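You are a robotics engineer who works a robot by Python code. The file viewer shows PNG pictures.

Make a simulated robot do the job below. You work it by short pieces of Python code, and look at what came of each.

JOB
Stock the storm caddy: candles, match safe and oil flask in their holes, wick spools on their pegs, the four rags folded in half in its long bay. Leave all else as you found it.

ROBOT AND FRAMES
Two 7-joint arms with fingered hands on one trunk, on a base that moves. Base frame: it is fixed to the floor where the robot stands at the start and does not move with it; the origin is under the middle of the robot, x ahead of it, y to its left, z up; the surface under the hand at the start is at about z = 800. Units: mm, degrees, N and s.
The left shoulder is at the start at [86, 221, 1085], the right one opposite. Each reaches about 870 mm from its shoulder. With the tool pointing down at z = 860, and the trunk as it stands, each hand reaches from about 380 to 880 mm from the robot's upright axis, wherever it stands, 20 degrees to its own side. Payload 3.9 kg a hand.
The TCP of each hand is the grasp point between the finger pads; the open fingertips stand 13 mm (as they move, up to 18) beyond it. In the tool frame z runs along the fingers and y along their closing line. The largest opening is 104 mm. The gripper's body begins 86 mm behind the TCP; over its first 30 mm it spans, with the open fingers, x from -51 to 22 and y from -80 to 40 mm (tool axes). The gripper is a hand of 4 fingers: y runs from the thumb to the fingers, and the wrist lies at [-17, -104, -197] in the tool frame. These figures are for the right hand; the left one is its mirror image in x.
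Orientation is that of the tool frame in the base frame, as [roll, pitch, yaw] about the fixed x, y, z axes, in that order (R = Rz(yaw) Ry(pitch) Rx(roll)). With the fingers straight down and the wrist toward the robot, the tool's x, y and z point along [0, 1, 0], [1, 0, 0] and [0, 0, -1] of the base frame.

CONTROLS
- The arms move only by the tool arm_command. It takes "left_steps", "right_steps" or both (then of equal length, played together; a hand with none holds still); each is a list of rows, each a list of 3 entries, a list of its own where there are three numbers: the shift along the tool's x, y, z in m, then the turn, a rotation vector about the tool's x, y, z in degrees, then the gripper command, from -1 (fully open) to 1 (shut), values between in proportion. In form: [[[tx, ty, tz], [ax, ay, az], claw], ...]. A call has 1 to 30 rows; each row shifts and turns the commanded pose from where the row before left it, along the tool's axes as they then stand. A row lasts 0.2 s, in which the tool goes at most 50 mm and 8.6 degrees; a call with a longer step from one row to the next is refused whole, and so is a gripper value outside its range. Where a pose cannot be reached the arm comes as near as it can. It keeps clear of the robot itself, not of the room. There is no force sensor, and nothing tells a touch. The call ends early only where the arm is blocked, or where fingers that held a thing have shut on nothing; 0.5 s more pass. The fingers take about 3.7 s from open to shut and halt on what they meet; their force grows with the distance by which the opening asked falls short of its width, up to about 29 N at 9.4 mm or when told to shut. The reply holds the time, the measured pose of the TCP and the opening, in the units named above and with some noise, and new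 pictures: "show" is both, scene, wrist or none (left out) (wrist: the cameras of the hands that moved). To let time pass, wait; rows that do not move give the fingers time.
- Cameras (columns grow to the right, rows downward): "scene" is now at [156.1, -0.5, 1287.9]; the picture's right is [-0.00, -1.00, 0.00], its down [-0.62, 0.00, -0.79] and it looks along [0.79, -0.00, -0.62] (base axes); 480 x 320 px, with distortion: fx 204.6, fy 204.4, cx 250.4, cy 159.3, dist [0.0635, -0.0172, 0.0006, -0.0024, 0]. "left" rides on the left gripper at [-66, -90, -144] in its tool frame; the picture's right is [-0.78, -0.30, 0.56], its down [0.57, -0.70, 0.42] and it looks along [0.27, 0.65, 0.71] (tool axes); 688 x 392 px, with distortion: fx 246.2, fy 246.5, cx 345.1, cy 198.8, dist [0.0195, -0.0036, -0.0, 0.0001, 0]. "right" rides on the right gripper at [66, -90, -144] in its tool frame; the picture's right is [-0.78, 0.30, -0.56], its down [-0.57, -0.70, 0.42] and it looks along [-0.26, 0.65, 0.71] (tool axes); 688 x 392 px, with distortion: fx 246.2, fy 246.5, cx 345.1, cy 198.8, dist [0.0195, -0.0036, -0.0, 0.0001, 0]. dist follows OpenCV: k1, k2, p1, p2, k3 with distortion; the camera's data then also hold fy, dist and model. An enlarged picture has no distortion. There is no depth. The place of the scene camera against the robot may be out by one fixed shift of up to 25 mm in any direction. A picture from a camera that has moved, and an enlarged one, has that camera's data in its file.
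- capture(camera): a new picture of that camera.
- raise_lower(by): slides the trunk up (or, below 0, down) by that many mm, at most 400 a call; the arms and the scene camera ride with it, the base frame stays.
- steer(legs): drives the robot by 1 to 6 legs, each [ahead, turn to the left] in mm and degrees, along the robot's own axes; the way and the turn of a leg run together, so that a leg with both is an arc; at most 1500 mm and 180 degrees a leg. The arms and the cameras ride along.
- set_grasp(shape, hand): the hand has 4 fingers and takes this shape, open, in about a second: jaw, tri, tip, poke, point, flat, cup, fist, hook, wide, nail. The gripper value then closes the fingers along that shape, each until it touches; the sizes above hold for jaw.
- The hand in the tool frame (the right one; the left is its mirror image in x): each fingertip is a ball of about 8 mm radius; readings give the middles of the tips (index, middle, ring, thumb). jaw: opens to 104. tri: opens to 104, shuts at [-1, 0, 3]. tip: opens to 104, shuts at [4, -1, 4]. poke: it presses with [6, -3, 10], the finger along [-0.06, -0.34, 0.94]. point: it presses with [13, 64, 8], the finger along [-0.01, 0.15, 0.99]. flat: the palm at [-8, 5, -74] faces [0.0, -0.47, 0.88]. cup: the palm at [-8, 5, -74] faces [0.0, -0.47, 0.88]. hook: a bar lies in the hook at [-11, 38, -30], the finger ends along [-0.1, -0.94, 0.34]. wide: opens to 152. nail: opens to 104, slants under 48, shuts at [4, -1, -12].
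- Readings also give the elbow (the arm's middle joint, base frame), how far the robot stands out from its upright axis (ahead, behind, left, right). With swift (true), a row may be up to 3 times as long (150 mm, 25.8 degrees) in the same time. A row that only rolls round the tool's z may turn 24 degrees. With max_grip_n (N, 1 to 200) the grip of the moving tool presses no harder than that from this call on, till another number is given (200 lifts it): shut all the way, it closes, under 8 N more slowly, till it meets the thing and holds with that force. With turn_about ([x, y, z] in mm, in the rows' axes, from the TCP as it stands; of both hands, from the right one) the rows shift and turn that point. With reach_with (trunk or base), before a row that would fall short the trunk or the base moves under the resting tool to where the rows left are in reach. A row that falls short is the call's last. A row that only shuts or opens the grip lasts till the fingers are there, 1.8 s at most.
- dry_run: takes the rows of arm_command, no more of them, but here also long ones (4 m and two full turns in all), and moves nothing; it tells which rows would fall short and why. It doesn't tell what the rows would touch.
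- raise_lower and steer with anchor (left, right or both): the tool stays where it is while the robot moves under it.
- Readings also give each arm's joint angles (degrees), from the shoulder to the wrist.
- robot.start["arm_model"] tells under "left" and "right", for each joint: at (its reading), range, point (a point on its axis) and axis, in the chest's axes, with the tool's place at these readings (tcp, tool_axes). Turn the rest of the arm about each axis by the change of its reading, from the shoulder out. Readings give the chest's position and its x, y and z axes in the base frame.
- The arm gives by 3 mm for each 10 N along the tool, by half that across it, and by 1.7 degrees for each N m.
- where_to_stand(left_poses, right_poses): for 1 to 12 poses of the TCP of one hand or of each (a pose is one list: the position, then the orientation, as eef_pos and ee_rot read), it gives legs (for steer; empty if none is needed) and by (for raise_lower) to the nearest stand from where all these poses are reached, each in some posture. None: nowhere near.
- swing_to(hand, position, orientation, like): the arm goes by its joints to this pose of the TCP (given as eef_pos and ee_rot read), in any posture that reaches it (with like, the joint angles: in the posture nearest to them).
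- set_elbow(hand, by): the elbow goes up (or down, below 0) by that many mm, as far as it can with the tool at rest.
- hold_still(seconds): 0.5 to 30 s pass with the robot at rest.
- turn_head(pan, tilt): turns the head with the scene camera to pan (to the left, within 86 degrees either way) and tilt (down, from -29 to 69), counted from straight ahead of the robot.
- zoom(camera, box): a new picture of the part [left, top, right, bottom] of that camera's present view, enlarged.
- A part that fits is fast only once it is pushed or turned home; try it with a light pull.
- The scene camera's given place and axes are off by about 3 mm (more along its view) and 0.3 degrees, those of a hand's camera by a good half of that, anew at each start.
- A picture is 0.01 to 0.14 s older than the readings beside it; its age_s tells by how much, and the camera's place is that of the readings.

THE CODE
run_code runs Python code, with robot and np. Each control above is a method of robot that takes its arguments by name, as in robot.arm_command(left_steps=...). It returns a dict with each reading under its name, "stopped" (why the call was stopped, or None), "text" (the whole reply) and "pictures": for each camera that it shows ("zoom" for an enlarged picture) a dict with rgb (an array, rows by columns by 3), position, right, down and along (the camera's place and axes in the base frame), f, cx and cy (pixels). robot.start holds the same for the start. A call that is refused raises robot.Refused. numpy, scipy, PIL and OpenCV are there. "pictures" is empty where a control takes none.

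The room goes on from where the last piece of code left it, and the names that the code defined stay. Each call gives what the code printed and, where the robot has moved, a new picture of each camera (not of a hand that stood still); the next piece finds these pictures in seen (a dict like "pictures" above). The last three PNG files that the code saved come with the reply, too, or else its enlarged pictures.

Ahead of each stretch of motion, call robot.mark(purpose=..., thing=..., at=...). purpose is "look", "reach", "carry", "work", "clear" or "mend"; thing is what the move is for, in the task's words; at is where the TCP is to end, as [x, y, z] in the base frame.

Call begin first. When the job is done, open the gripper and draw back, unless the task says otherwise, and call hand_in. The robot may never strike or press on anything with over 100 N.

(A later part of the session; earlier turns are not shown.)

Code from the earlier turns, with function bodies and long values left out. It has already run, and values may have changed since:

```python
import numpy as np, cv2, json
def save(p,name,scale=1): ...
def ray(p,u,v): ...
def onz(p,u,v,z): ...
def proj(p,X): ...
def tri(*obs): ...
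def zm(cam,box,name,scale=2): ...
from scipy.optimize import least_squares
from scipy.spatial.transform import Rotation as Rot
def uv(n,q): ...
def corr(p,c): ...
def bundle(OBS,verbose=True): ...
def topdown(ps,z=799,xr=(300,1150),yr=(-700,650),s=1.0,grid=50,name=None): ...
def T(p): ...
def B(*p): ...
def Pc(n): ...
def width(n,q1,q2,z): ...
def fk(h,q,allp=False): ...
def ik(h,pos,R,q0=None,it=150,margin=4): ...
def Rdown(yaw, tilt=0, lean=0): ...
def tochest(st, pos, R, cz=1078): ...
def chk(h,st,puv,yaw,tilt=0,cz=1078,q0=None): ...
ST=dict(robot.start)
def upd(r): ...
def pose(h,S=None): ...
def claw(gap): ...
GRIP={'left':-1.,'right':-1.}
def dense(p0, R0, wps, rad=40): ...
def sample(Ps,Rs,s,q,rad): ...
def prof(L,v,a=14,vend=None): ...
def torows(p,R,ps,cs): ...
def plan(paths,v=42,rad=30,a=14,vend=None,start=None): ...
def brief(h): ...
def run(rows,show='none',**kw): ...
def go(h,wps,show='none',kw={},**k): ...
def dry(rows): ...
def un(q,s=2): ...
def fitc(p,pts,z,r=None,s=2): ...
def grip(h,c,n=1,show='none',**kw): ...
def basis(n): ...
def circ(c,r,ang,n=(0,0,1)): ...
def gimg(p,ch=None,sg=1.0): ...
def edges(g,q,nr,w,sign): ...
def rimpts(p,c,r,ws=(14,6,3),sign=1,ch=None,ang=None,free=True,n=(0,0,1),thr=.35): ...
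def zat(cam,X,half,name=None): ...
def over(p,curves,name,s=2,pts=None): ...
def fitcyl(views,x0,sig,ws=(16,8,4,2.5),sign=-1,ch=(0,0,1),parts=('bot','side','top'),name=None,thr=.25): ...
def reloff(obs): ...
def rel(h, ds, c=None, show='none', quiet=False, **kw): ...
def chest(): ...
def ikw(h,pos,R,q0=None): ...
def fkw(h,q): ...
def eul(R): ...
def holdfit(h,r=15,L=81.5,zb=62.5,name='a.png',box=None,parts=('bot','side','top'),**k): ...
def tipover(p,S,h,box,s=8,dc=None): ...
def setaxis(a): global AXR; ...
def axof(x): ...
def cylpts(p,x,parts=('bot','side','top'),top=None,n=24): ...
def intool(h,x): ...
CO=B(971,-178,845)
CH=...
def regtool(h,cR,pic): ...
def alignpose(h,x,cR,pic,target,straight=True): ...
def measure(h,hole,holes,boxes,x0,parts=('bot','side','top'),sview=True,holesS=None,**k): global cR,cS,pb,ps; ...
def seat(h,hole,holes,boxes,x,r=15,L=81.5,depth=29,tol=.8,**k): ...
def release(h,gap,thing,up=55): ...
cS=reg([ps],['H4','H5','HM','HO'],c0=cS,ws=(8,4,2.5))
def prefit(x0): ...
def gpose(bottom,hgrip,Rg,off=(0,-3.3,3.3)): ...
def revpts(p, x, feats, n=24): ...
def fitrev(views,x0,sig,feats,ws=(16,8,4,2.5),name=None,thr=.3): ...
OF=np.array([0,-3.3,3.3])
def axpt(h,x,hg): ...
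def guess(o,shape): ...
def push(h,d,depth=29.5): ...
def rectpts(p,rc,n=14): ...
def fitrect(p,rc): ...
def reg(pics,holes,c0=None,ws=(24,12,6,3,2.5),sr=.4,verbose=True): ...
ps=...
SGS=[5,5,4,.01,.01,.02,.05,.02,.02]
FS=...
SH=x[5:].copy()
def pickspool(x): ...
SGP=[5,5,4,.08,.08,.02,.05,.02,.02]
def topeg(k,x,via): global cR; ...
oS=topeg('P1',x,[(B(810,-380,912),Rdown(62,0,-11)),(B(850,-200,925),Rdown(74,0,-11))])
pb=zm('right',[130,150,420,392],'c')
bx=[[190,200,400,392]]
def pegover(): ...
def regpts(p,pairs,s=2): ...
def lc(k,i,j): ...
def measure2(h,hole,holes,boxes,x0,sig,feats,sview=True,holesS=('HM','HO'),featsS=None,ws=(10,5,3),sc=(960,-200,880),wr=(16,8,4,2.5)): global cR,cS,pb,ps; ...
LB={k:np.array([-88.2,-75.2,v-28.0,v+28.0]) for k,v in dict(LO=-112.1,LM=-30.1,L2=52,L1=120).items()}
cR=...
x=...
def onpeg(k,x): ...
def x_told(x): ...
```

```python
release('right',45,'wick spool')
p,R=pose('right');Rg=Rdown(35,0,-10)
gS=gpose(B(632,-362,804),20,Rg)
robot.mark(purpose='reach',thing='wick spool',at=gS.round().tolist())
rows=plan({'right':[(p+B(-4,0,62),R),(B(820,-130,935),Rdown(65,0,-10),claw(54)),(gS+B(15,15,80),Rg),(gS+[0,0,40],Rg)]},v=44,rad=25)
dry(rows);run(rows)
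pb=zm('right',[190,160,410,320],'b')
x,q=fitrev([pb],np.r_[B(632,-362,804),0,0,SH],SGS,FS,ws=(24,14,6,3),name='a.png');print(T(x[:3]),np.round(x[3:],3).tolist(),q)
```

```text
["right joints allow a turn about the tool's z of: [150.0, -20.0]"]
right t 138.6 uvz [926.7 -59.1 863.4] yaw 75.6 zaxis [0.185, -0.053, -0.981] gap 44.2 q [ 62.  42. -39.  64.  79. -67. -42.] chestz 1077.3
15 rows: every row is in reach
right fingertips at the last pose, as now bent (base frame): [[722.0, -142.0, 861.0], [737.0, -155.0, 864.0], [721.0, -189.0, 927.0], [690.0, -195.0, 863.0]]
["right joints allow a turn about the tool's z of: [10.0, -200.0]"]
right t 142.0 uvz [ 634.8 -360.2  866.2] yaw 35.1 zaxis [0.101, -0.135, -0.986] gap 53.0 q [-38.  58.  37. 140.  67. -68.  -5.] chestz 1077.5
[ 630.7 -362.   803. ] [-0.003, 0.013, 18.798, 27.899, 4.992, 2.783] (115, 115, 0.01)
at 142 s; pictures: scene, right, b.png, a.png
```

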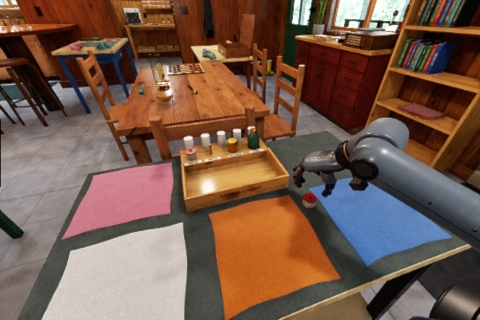

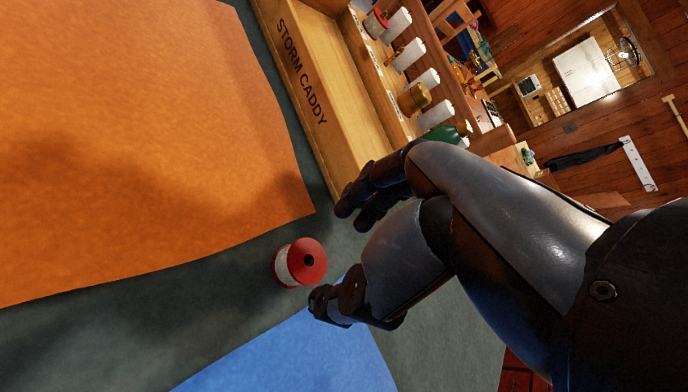

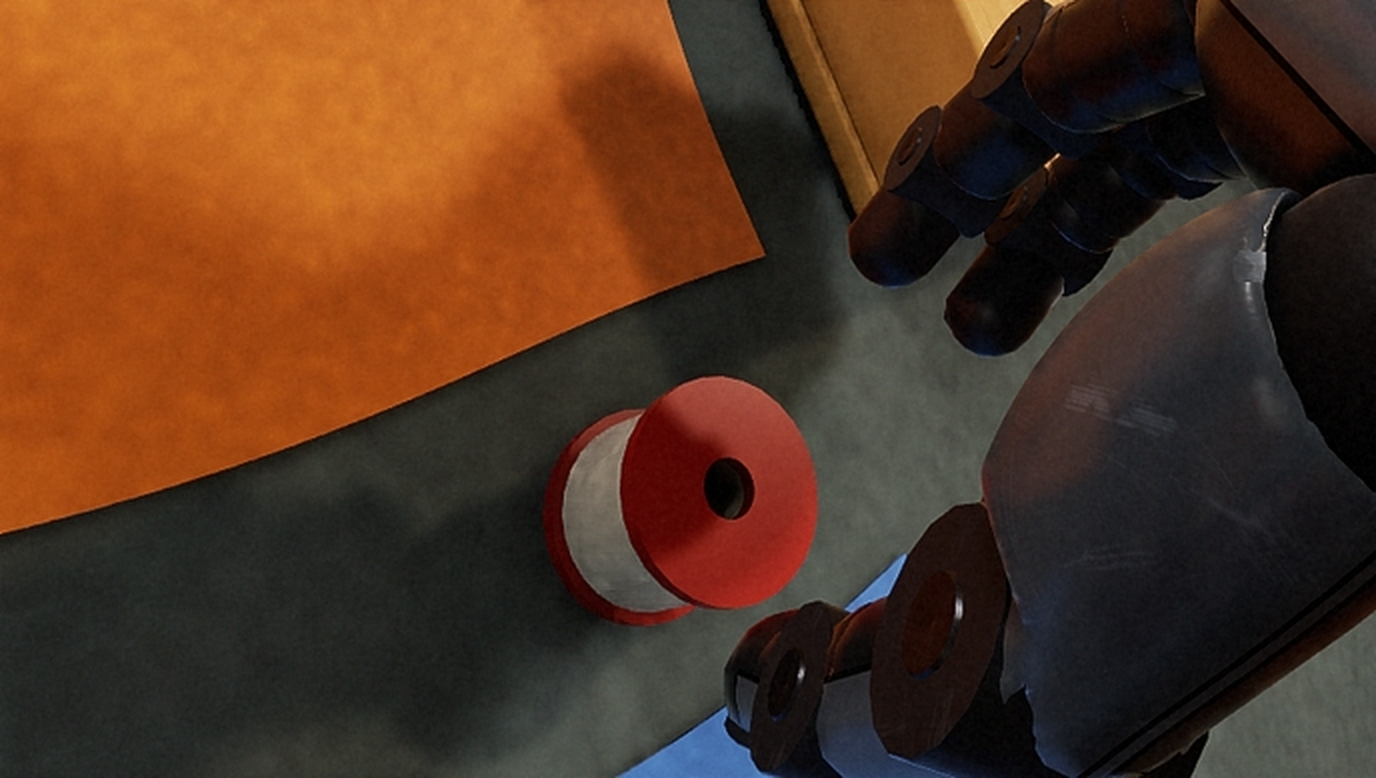

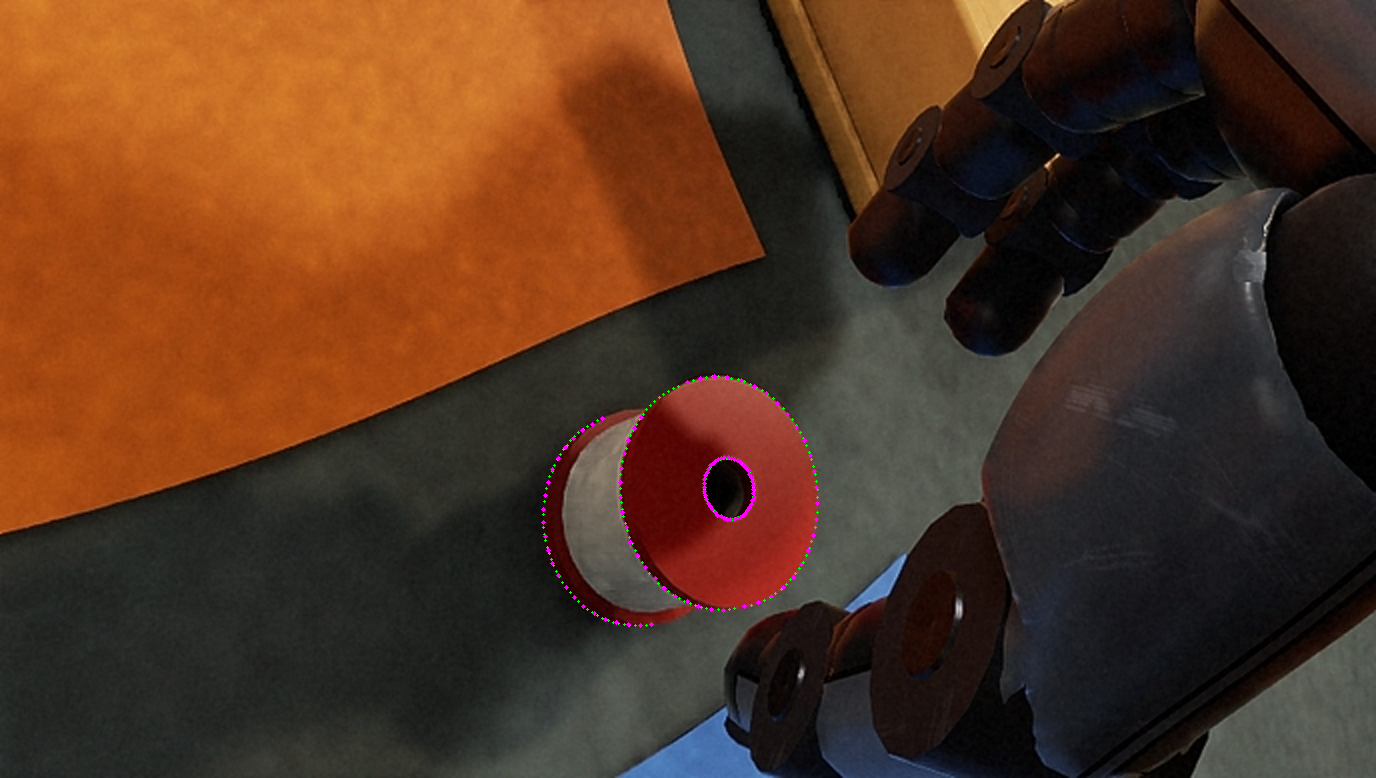

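```python
HG=20
gS=x[:3]+axof(x)*HG-Rg@OF
go('right',[(gS+[0,0,20],Rg,claw(52)),(gS,Rg)],v=16,a=9,rad=6)
pb=zm('right',[190,160,410,320],'b')
x,q=fitrev([pb],x,SGS,FS,ws=(8,5,3));o=axpt('right',x,HG);print(o,q)
if np.abs((o-OF)[:2]).max()<1.6:
    grip('right',claw(27),1,max_grip_n=6);print(ST['right_fingertips'])
    pb=zm('right',[230,190,410,310],'b')
    x,q=fitrev([pb],x,SGP,FS,ws=(8,5,3),name='a.png');o=axpt('right',x,HG);print(o,np.round(x[3:5],3).tolist(),q)
    if 28<ST['right_finger_gap']<37 and np.abs(o-OF).max()<3:
        oS=intool('right',x)[0];k='P2'
        robot.mark(purpose='carry',thing='wick spool',at=(CH[k]+[0,0,24]).round().tolist())
        p,R=pose('right');Rg=Rdown(64,0,-10)
        tg=CH[k]+B(3,-2,49)-Rg@oS
        rows=plan({'right':[(p+[0,0,75],R),(B(740,-270,922),Rdown(48,0,-10)),(tg+B(-30,-18,10),Rg),(tg,Rg)]},v=42,a=12,rad=25,vend=9)
        dry(rows);run(rows);print(ST['right_fingertips'])
        pb=zm('right',[190,190,400,392],'c')
```

```text
["right joints allow a turn about the tool's z of: [20.0, -200.0]"]
right t 143.1 uvz [ 633.2 -359.   825.9] yaw 35.0 zaxis [0.097, -0.146, -0.984] gap 52.1 q [-39.  57.  30. 139.  60. -63.  -6.] chestz 1077.4
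[ 0.2 -3.2  3.1] (101, 101, 0.03)
["right joints allow a turn about the tool's z of: [20.0, -200.0]"]
right t 144.6 uvz [ 633.2 -359.   826.3] yaw 35.1 zaxis [0.098, -0.145, -0.984] gap 32.4 q [-39.  57.  30. 139.  61. -63.  -6.] chestz 1077.5
[[8.2, 22.9, 4.5], [-10.8, 22.7, 4.0], [-29.9, -6.3, -59.2], [-0.3, -24.1, 2.3]]
[ 0.1 -3.4  2.7] [-0.017, 0.05] (88, 91, 0.02)
15 rows: every row is in reach
right fingertips at the last pose, as now bent (base frame): [[920.0, 160.0, 911.0], [939.0, 157.0, 916.0], [942.0, 127.0, 980.0], [920.0, 112.0, 915.0]]
["right joints allow a turn about the tool's z of: [150.0, -30.0]"]
right t 148.1 uvz [ 926.  -123.9  916.7] yaw 63.9 zaxis [0.155, -0.078, -0.985] gap 30.2 q [ 60.  51. -35.  73.  78. -70. -29.] chestz 1078.2
[[8.2, 22.9, 4.5], [-10.8, 22.7, 4.0], [-30.5, -4.8, -64.9], [1.2, -24.8, 2.1]]
at 148 s; pictures: scene, right, b.png, a.png, c.png
```

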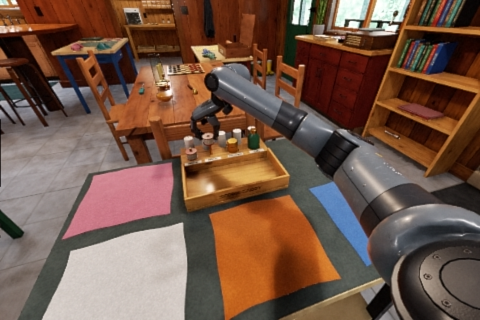

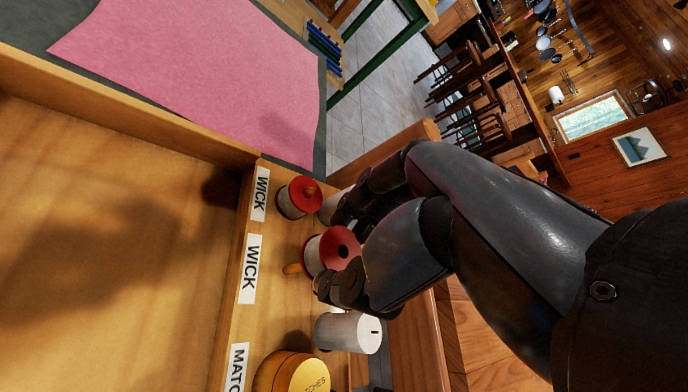

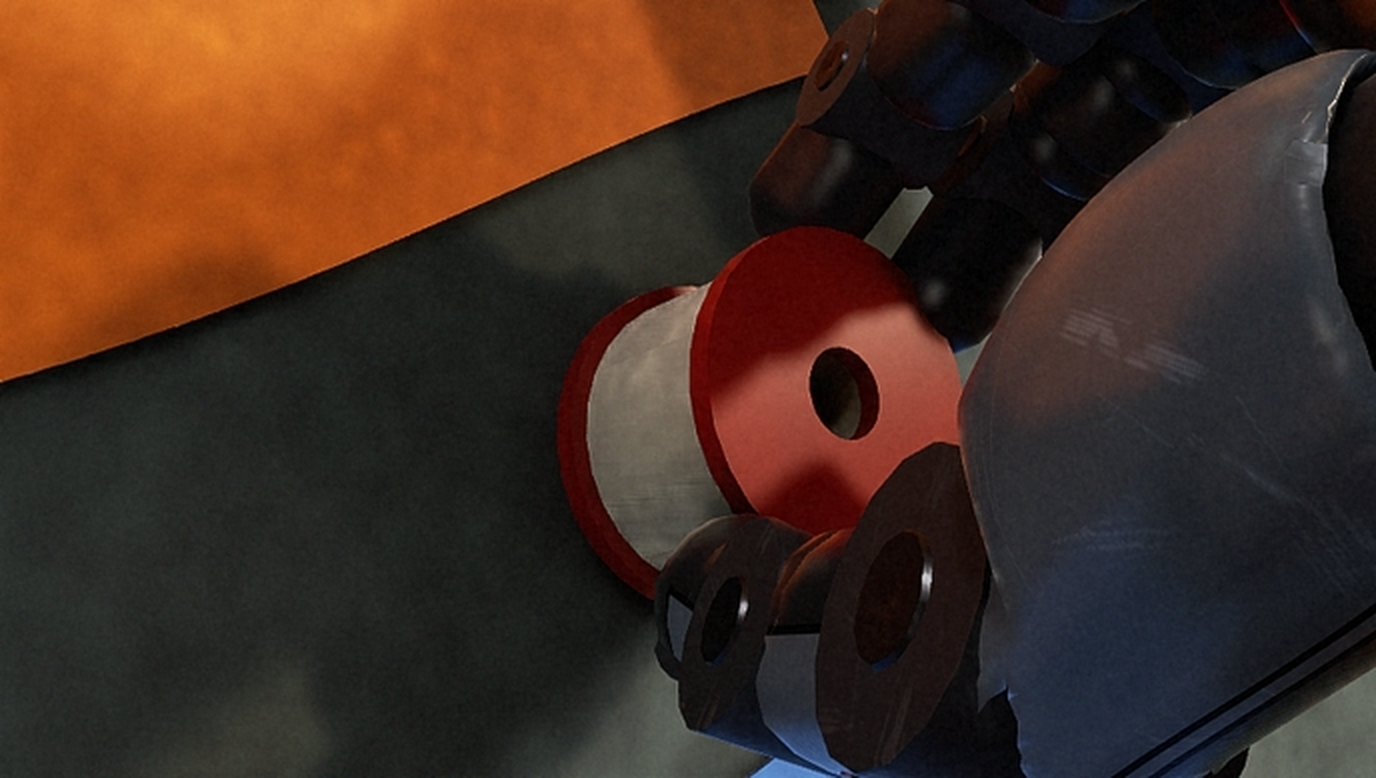

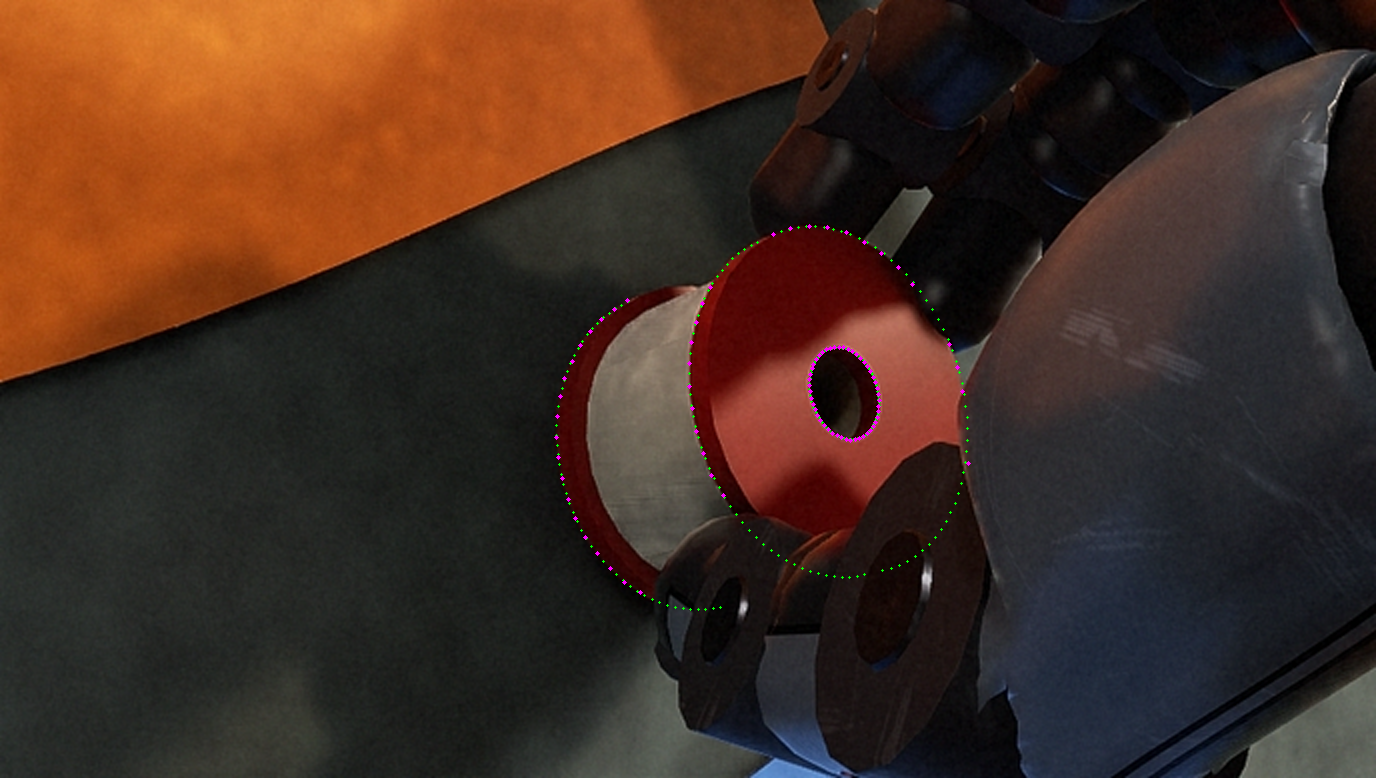

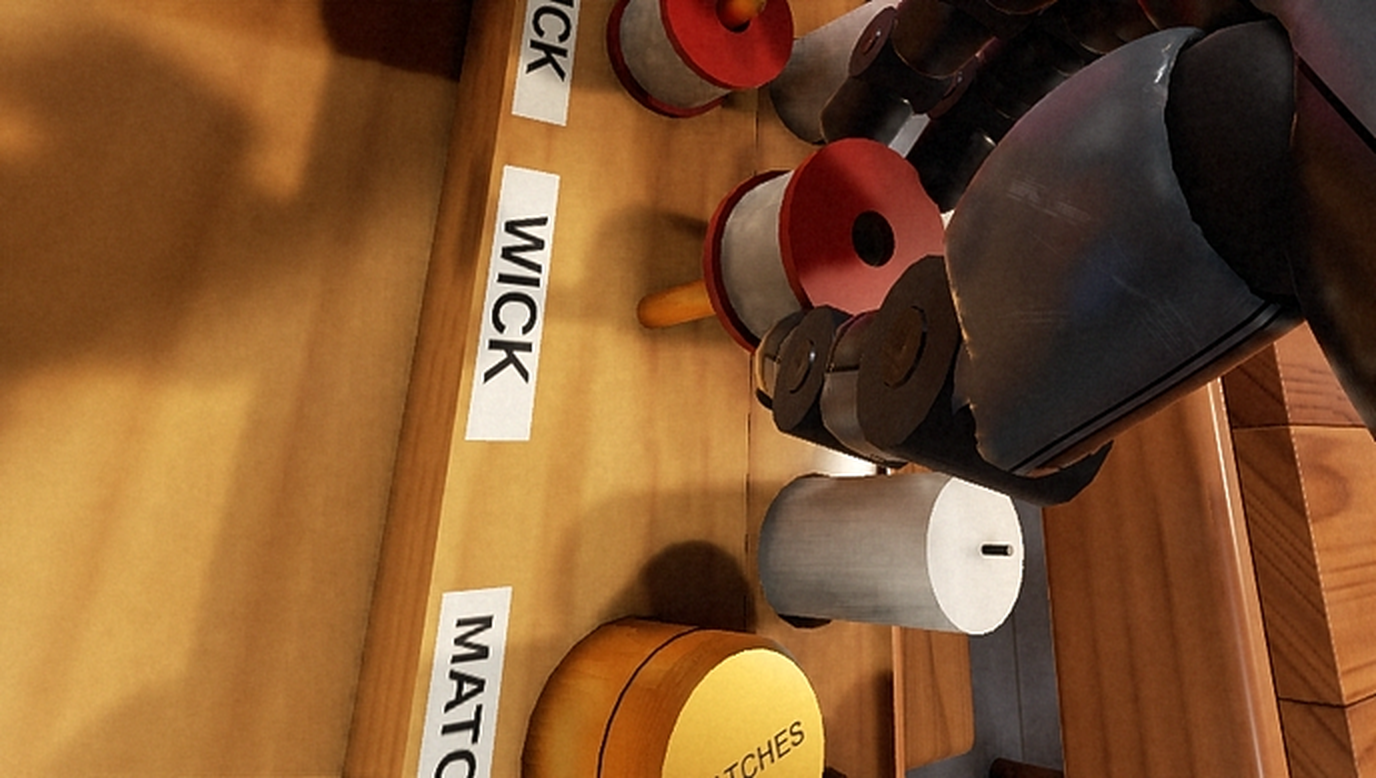

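```python
cR=regpts(pb,[(lc('L1',1,0),(566,126)),(lc('L1',0,0),(511,114)),(lc('L2',0,1),(504,165)),(lc('L2',1,1),(560,175)),(lc('L2',1,0),(529,440)),(lc('L2',0,0),(464,440)),(lc('LM',0,1),(442,593)),(lc('LM',1,1),(513,586))]);print(T(cR[:3]),cR[3:])
bx=[[190,190,400,392]];cS=np.r_[B(-1,-8,-4),.29,-.08,.1]
x=measure2('right','P2',['L1','L2','LM'],bx,guess(oS,SH),SGP,FS,holesS=['L1','L2','LM'],ws=(14,8,4,3),sc=(940,-130,880),wr=(3,2.5));pegover()
```

```text
[-2.5  3.7  2.2] [-0.   0.1  0.1]
reg [-2.1  3.1  2.1] [0.06, 0.23, 0.16] 119 119 0.02
hand  [ 0.2  2.5 50.3] [-4.4  0.4 99.9] (84, 88, 0.02)
reg [ 7.1 -4.7  4.3] [-0.08, 0.76, -0.12] 174 174 0.21
both  [ 1.1  3.1 49. ] [-4.1 -0.5 99.9] (148, 162, 0.26)
at 148 s; pictures: a.png, b.png
```

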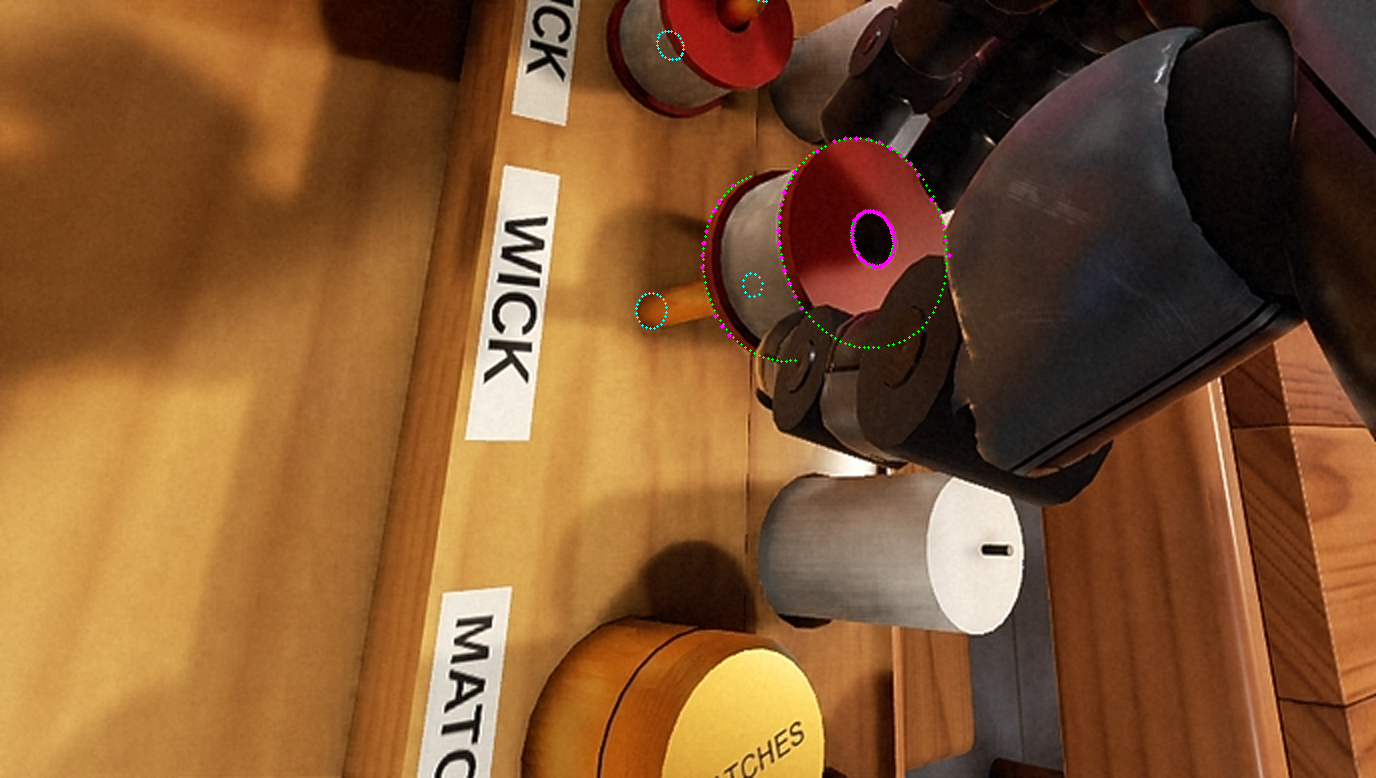

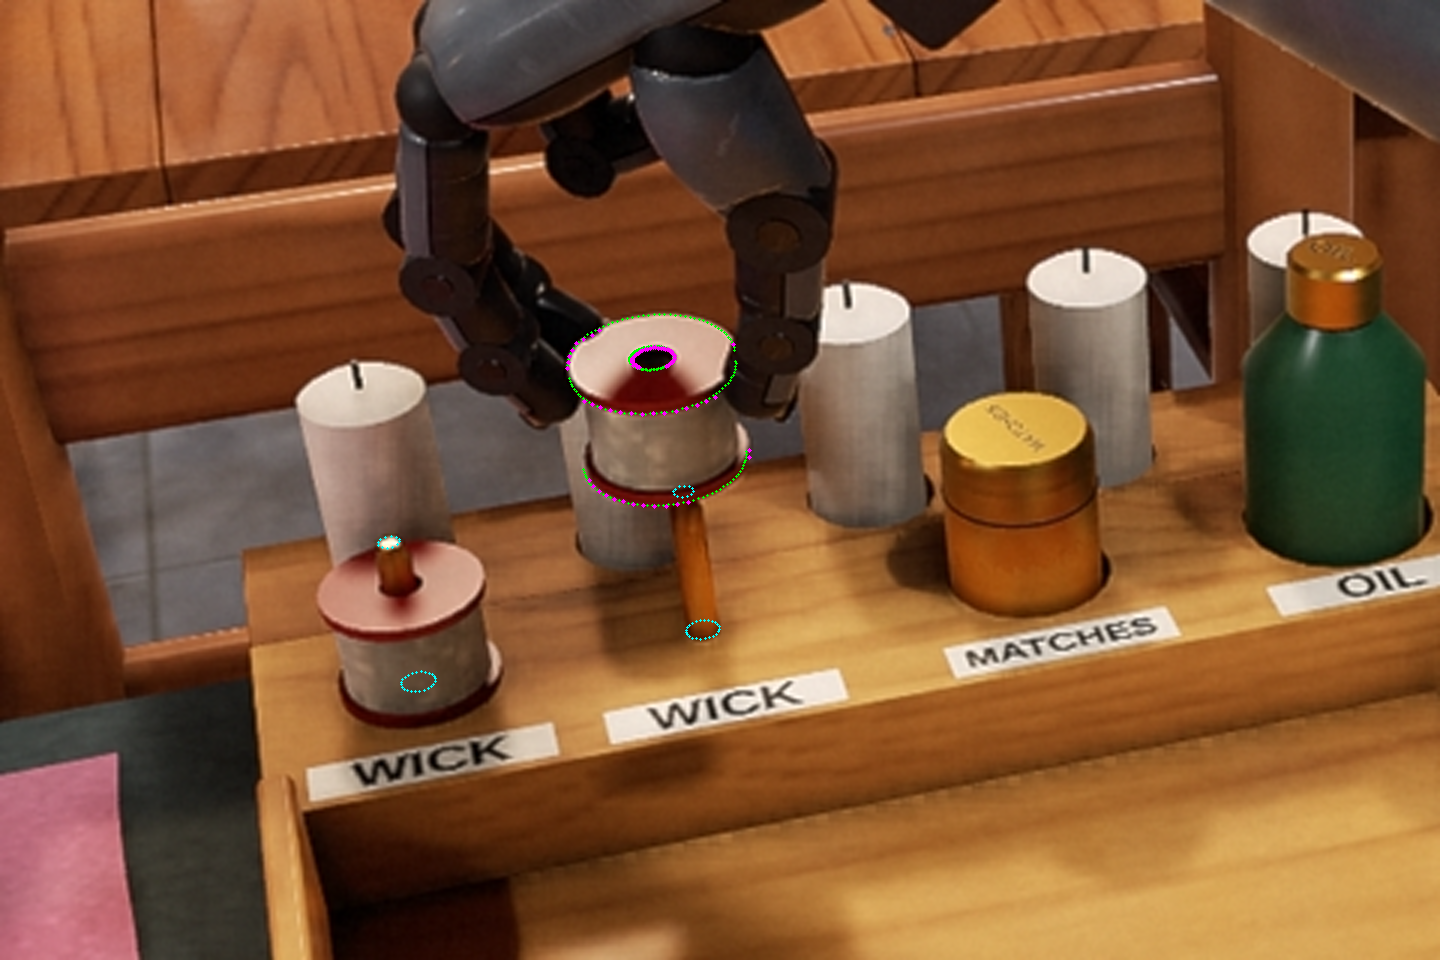

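```python
x[:3]=CH['P2']+B(.7,2.8,49.5);o0=axpt('right',x_told(x),HG)
pt,Rt=alignpose('right',x,cR,pb,CH['P2']+[0,0,45])
p,R=pose('right')
run({'right_steps':torows(p,R,[(pt,Rt)]+[(pt+[0,0,-z],Rt) for z in (3,6,10,14)],[GRIP['right']]*5)})
p,R=pose('right');pb2=zm('right',[230,190,410,310],'b')
x2,q=fitrev([pb2],np.r_[p+R@o0-[0,0,HG],0,0,SH],SGP,FS,ws=(10,5,3));o1=axpt('right',x2,HG);print('in hand',o0,o1,q,np.round(x2[3:5],3).tolist())
if np.abs(o1-o0).max()<2.5:
    rel('right',[(0,0,-7)]*4+[(0,0,-2.5)]);print(ST['right_fingertips'])
    pb2=zm('right',[190,170,410,330],'a')
_=zat('scene',B(940,-130,880),48,'s')
```

```text
["right joints allow a turn about the tool's z of: [150.0, -30.0]"]
right t 149.6 uvz [ 926.3 -126.8  897.9] yaw 63.9 zaxis [0.114, -0.079, -0.99] gap 31.7 q [ 60.  50. -36.  70.  78. -70. -31.] chestz 1078.2
in hand [ 0.6 -3.4  4. ] [ 0.5 -3.5  3. ] (74, 77, 0.21) [0.022, 0.036]
["right joints allow a turn about the tool's z of: [150.0, -30.0]"]
right t 151.1 uvz [ 926.3 -126.5  867.9] yaw 64.0 zaxis [0.116, -0.079, -0.99] gap 31.7 q [ 57.  48. -36.  69.  77. -68. -32.] chestz 1078.2
[[8.2, 22.9, 4.5], [-10.8, 23.6, 4.2], [-30.5, -4.8, -64.9], [0.1, -24.3, 3.0]]
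at 151 s; pictures: scene, right, b.png, a.png, s.png
```

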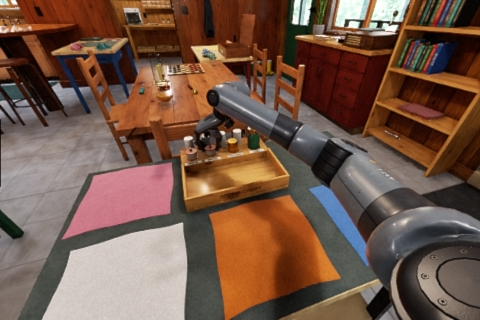

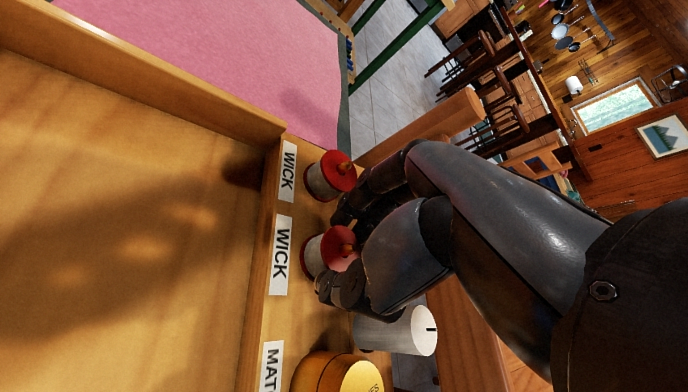

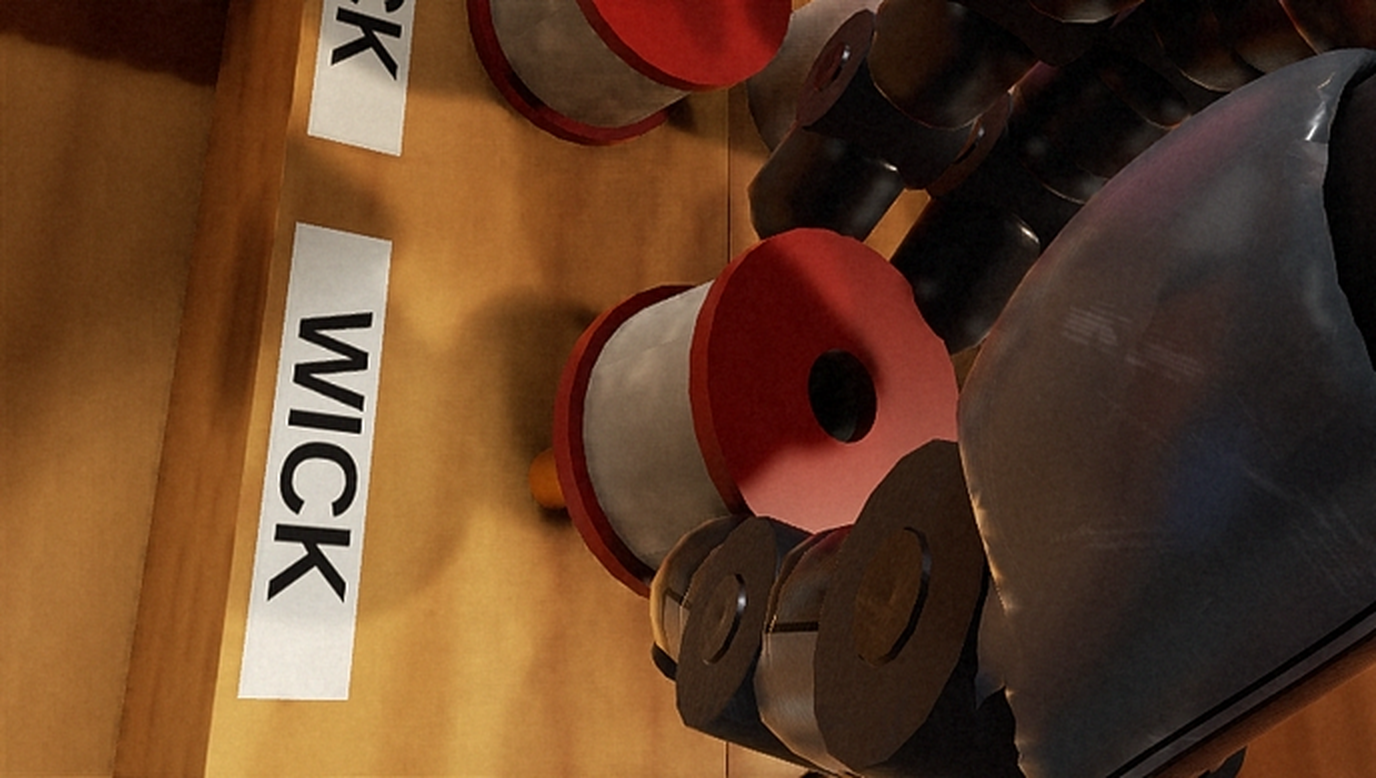

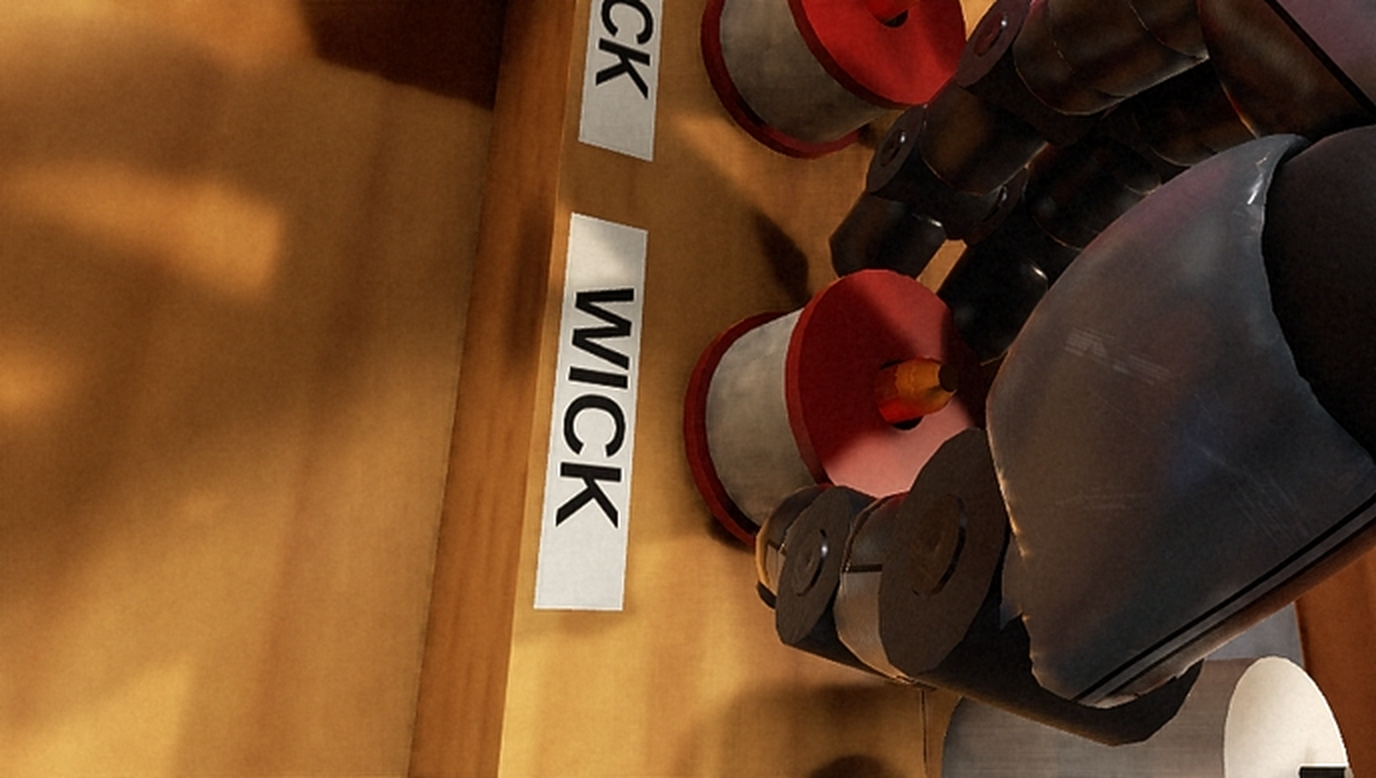

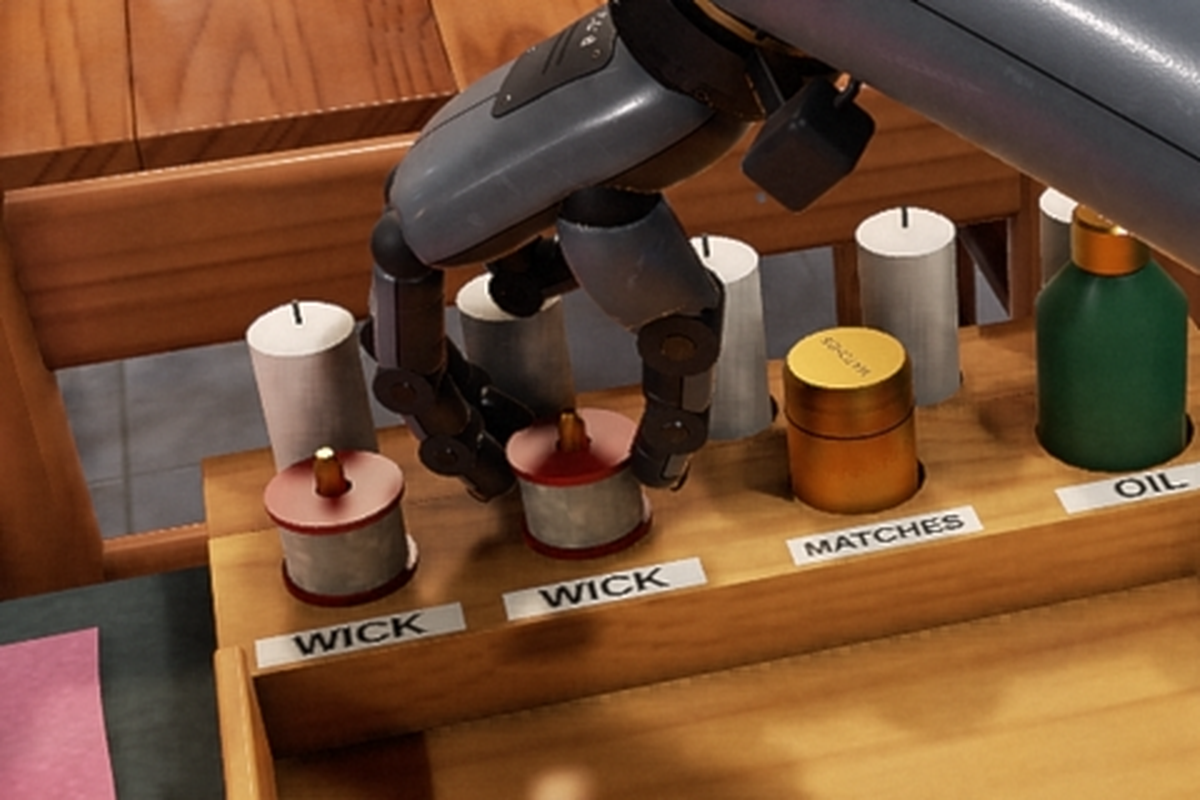

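```python
import inspect
print(brief('right')); print(brief('left'))
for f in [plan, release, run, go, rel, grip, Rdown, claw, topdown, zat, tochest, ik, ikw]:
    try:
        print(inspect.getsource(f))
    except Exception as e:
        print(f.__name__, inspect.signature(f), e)
print({k:v for k,v in ST.items() if k not in ('pictures','text')})
print(GRIP)
```

```text
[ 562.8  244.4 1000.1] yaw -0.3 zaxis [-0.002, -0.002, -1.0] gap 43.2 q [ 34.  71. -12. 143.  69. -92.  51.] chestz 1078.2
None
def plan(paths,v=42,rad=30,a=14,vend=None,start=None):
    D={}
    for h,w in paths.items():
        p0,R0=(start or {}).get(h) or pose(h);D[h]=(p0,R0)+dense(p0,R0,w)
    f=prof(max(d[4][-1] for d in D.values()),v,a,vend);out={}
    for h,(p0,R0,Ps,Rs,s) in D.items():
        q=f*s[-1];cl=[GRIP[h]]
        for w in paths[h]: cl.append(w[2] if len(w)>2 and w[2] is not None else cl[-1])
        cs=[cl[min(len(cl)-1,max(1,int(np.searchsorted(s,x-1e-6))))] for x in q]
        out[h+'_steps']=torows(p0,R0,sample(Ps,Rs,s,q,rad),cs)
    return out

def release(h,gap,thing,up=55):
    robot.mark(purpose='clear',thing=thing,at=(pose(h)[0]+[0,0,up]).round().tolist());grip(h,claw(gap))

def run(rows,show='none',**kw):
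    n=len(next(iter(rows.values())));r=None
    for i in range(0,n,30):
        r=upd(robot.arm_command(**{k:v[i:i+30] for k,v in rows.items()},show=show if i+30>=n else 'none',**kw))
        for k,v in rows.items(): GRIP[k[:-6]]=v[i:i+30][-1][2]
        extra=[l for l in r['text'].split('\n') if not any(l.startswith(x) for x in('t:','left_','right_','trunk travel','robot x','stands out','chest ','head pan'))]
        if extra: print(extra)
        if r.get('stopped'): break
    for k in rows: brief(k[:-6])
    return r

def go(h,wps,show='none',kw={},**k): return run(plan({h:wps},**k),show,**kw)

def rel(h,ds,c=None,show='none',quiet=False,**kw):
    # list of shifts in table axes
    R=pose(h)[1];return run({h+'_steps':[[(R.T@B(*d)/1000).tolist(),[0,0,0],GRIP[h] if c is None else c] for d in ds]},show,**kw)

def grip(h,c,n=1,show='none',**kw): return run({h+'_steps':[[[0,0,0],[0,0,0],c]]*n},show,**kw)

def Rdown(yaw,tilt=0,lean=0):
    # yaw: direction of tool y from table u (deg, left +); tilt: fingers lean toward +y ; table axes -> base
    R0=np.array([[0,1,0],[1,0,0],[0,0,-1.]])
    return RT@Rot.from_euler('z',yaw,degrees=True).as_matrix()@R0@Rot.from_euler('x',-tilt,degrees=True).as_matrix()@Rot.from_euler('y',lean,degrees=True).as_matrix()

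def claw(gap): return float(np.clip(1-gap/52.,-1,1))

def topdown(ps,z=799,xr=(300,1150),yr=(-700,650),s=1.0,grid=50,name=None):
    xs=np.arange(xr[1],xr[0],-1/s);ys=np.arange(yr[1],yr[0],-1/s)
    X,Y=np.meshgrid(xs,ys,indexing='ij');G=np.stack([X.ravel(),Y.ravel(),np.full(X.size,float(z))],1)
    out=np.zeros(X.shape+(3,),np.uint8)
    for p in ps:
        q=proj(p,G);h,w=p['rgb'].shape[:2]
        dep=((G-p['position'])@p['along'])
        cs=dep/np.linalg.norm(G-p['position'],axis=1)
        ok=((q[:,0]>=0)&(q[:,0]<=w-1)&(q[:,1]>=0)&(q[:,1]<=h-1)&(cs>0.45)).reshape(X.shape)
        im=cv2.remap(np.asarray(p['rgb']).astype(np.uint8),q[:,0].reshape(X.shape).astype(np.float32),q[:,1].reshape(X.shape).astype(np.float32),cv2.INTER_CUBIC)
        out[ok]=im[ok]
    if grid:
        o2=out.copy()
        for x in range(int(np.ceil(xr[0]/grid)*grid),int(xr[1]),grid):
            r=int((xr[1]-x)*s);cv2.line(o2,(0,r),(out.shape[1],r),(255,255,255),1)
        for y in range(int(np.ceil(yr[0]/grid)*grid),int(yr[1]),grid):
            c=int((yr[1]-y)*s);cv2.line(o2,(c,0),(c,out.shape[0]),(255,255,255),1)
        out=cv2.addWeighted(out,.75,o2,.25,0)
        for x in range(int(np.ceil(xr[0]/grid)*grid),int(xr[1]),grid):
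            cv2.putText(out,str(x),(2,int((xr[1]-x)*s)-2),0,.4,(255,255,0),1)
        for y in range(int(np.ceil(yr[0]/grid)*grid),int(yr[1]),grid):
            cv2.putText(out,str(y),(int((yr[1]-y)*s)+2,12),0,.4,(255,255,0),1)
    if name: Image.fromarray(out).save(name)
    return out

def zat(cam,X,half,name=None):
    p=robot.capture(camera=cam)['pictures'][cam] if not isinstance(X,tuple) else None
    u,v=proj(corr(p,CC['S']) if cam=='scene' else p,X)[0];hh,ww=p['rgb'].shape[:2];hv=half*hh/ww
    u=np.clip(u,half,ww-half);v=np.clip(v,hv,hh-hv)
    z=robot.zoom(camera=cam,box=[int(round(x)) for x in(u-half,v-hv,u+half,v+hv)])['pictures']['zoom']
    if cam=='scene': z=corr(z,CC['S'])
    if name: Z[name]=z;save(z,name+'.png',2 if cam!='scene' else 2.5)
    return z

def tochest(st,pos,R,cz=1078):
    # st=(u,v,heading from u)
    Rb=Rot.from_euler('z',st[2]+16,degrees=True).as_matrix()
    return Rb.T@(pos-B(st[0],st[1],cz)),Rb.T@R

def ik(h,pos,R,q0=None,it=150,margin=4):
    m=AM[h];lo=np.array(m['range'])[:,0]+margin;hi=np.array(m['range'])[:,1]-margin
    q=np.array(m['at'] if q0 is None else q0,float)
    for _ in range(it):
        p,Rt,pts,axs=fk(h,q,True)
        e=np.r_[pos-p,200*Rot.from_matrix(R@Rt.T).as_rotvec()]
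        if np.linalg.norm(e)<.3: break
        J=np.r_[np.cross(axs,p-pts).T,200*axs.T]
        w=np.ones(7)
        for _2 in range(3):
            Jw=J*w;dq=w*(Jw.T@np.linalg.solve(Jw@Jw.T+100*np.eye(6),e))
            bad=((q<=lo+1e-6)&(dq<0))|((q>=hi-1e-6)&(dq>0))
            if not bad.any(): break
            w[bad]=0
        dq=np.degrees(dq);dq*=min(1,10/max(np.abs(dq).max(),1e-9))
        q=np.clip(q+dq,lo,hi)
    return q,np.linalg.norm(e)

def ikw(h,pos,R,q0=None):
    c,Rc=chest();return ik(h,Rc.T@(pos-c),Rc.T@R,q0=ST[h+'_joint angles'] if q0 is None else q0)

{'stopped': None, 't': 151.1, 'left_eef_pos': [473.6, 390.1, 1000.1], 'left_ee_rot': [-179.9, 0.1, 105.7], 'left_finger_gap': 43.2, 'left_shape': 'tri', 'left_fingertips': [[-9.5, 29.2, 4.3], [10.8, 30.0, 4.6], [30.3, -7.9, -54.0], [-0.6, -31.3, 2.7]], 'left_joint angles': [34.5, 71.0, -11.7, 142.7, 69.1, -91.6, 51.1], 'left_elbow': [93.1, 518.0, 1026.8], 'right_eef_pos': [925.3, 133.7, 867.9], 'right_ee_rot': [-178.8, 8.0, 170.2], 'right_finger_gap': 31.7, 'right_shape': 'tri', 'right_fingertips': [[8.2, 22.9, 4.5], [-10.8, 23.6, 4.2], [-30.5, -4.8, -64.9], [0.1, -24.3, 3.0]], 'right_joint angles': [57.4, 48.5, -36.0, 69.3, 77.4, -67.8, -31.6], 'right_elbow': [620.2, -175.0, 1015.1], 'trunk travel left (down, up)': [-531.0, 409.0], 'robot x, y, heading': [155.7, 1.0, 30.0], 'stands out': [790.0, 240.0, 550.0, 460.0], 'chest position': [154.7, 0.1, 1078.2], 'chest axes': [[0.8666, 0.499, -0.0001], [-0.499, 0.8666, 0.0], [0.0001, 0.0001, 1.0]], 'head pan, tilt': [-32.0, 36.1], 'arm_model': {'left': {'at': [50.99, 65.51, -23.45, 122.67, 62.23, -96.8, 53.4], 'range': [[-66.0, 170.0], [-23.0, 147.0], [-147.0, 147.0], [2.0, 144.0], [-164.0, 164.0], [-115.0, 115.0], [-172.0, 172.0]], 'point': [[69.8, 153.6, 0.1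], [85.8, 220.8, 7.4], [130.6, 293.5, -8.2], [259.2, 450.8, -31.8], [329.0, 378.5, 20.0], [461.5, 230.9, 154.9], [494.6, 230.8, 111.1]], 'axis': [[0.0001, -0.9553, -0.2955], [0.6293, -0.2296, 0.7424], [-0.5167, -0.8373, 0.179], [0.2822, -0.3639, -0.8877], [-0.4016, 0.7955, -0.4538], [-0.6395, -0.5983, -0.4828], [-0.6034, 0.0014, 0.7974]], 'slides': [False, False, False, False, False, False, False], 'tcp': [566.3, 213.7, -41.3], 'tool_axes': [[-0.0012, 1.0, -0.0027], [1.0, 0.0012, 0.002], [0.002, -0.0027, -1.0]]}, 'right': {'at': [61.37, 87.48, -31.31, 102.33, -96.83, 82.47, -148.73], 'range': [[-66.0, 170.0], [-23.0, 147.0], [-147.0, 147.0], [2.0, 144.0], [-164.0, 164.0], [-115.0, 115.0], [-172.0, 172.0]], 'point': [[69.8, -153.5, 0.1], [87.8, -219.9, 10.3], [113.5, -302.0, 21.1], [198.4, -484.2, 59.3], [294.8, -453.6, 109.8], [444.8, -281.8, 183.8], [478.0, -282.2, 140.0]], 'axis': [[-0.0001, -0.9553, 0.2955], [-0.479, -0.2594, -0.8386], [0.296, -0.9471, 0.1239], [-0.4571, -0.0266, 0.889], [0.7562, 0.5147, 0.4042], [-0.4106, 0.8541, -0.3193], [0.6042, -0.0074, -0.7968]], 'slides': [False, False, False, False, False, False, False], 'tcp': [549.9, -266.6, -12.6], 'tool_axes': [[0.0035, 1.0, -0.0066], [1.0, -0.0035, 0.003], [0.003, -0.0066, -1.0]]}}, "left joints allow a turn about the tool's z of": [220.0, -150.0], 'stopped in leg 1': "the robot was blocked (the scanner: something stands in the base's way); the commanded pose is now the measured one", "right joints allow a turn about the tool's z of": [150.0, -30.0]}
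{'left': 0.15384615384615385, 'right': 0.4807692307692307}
at 151 s; pictures: none, as the robot has not moved
```

```python
release('right',43,'wick spool',up=110)
p,R=pose('right')
r=rel('right',[(0,0,14),(0,0,28),(0,0,36),(0,0,26)],show='both')
print(T(pose('right')[0]))
save(r['pictures']['scene'],'s.png',2);save(r['pictures']['right'],'r.png',1.5)
```

```text
["right joints allow a turn about the tool's z of: [150.0, -30.0]"]
right t 152.4 uvz [ 925.8 -126.4  867.7] yaw 63.9 zaxis [0.116, -0.08, -0.99] gap 42.7 q [ 57.  49. -36.  70.  77. -68. -32.] chestz 1078.2
["right joints allow a turn about the tool's z of: [150.0, -30.0]"]
right t 153.7 uvz [ 926.2 -126.7  971.6] yaw 63.9 zaxis [0.114, -0.079, -0.99] gap 42.7 q [ 67.  51. -35.  68.  81. -77. -29.] chestz 1077.1
[ 926.2 -126.7  971.6]
at 154 s; pictures: scene, right, s.png, r.png
```

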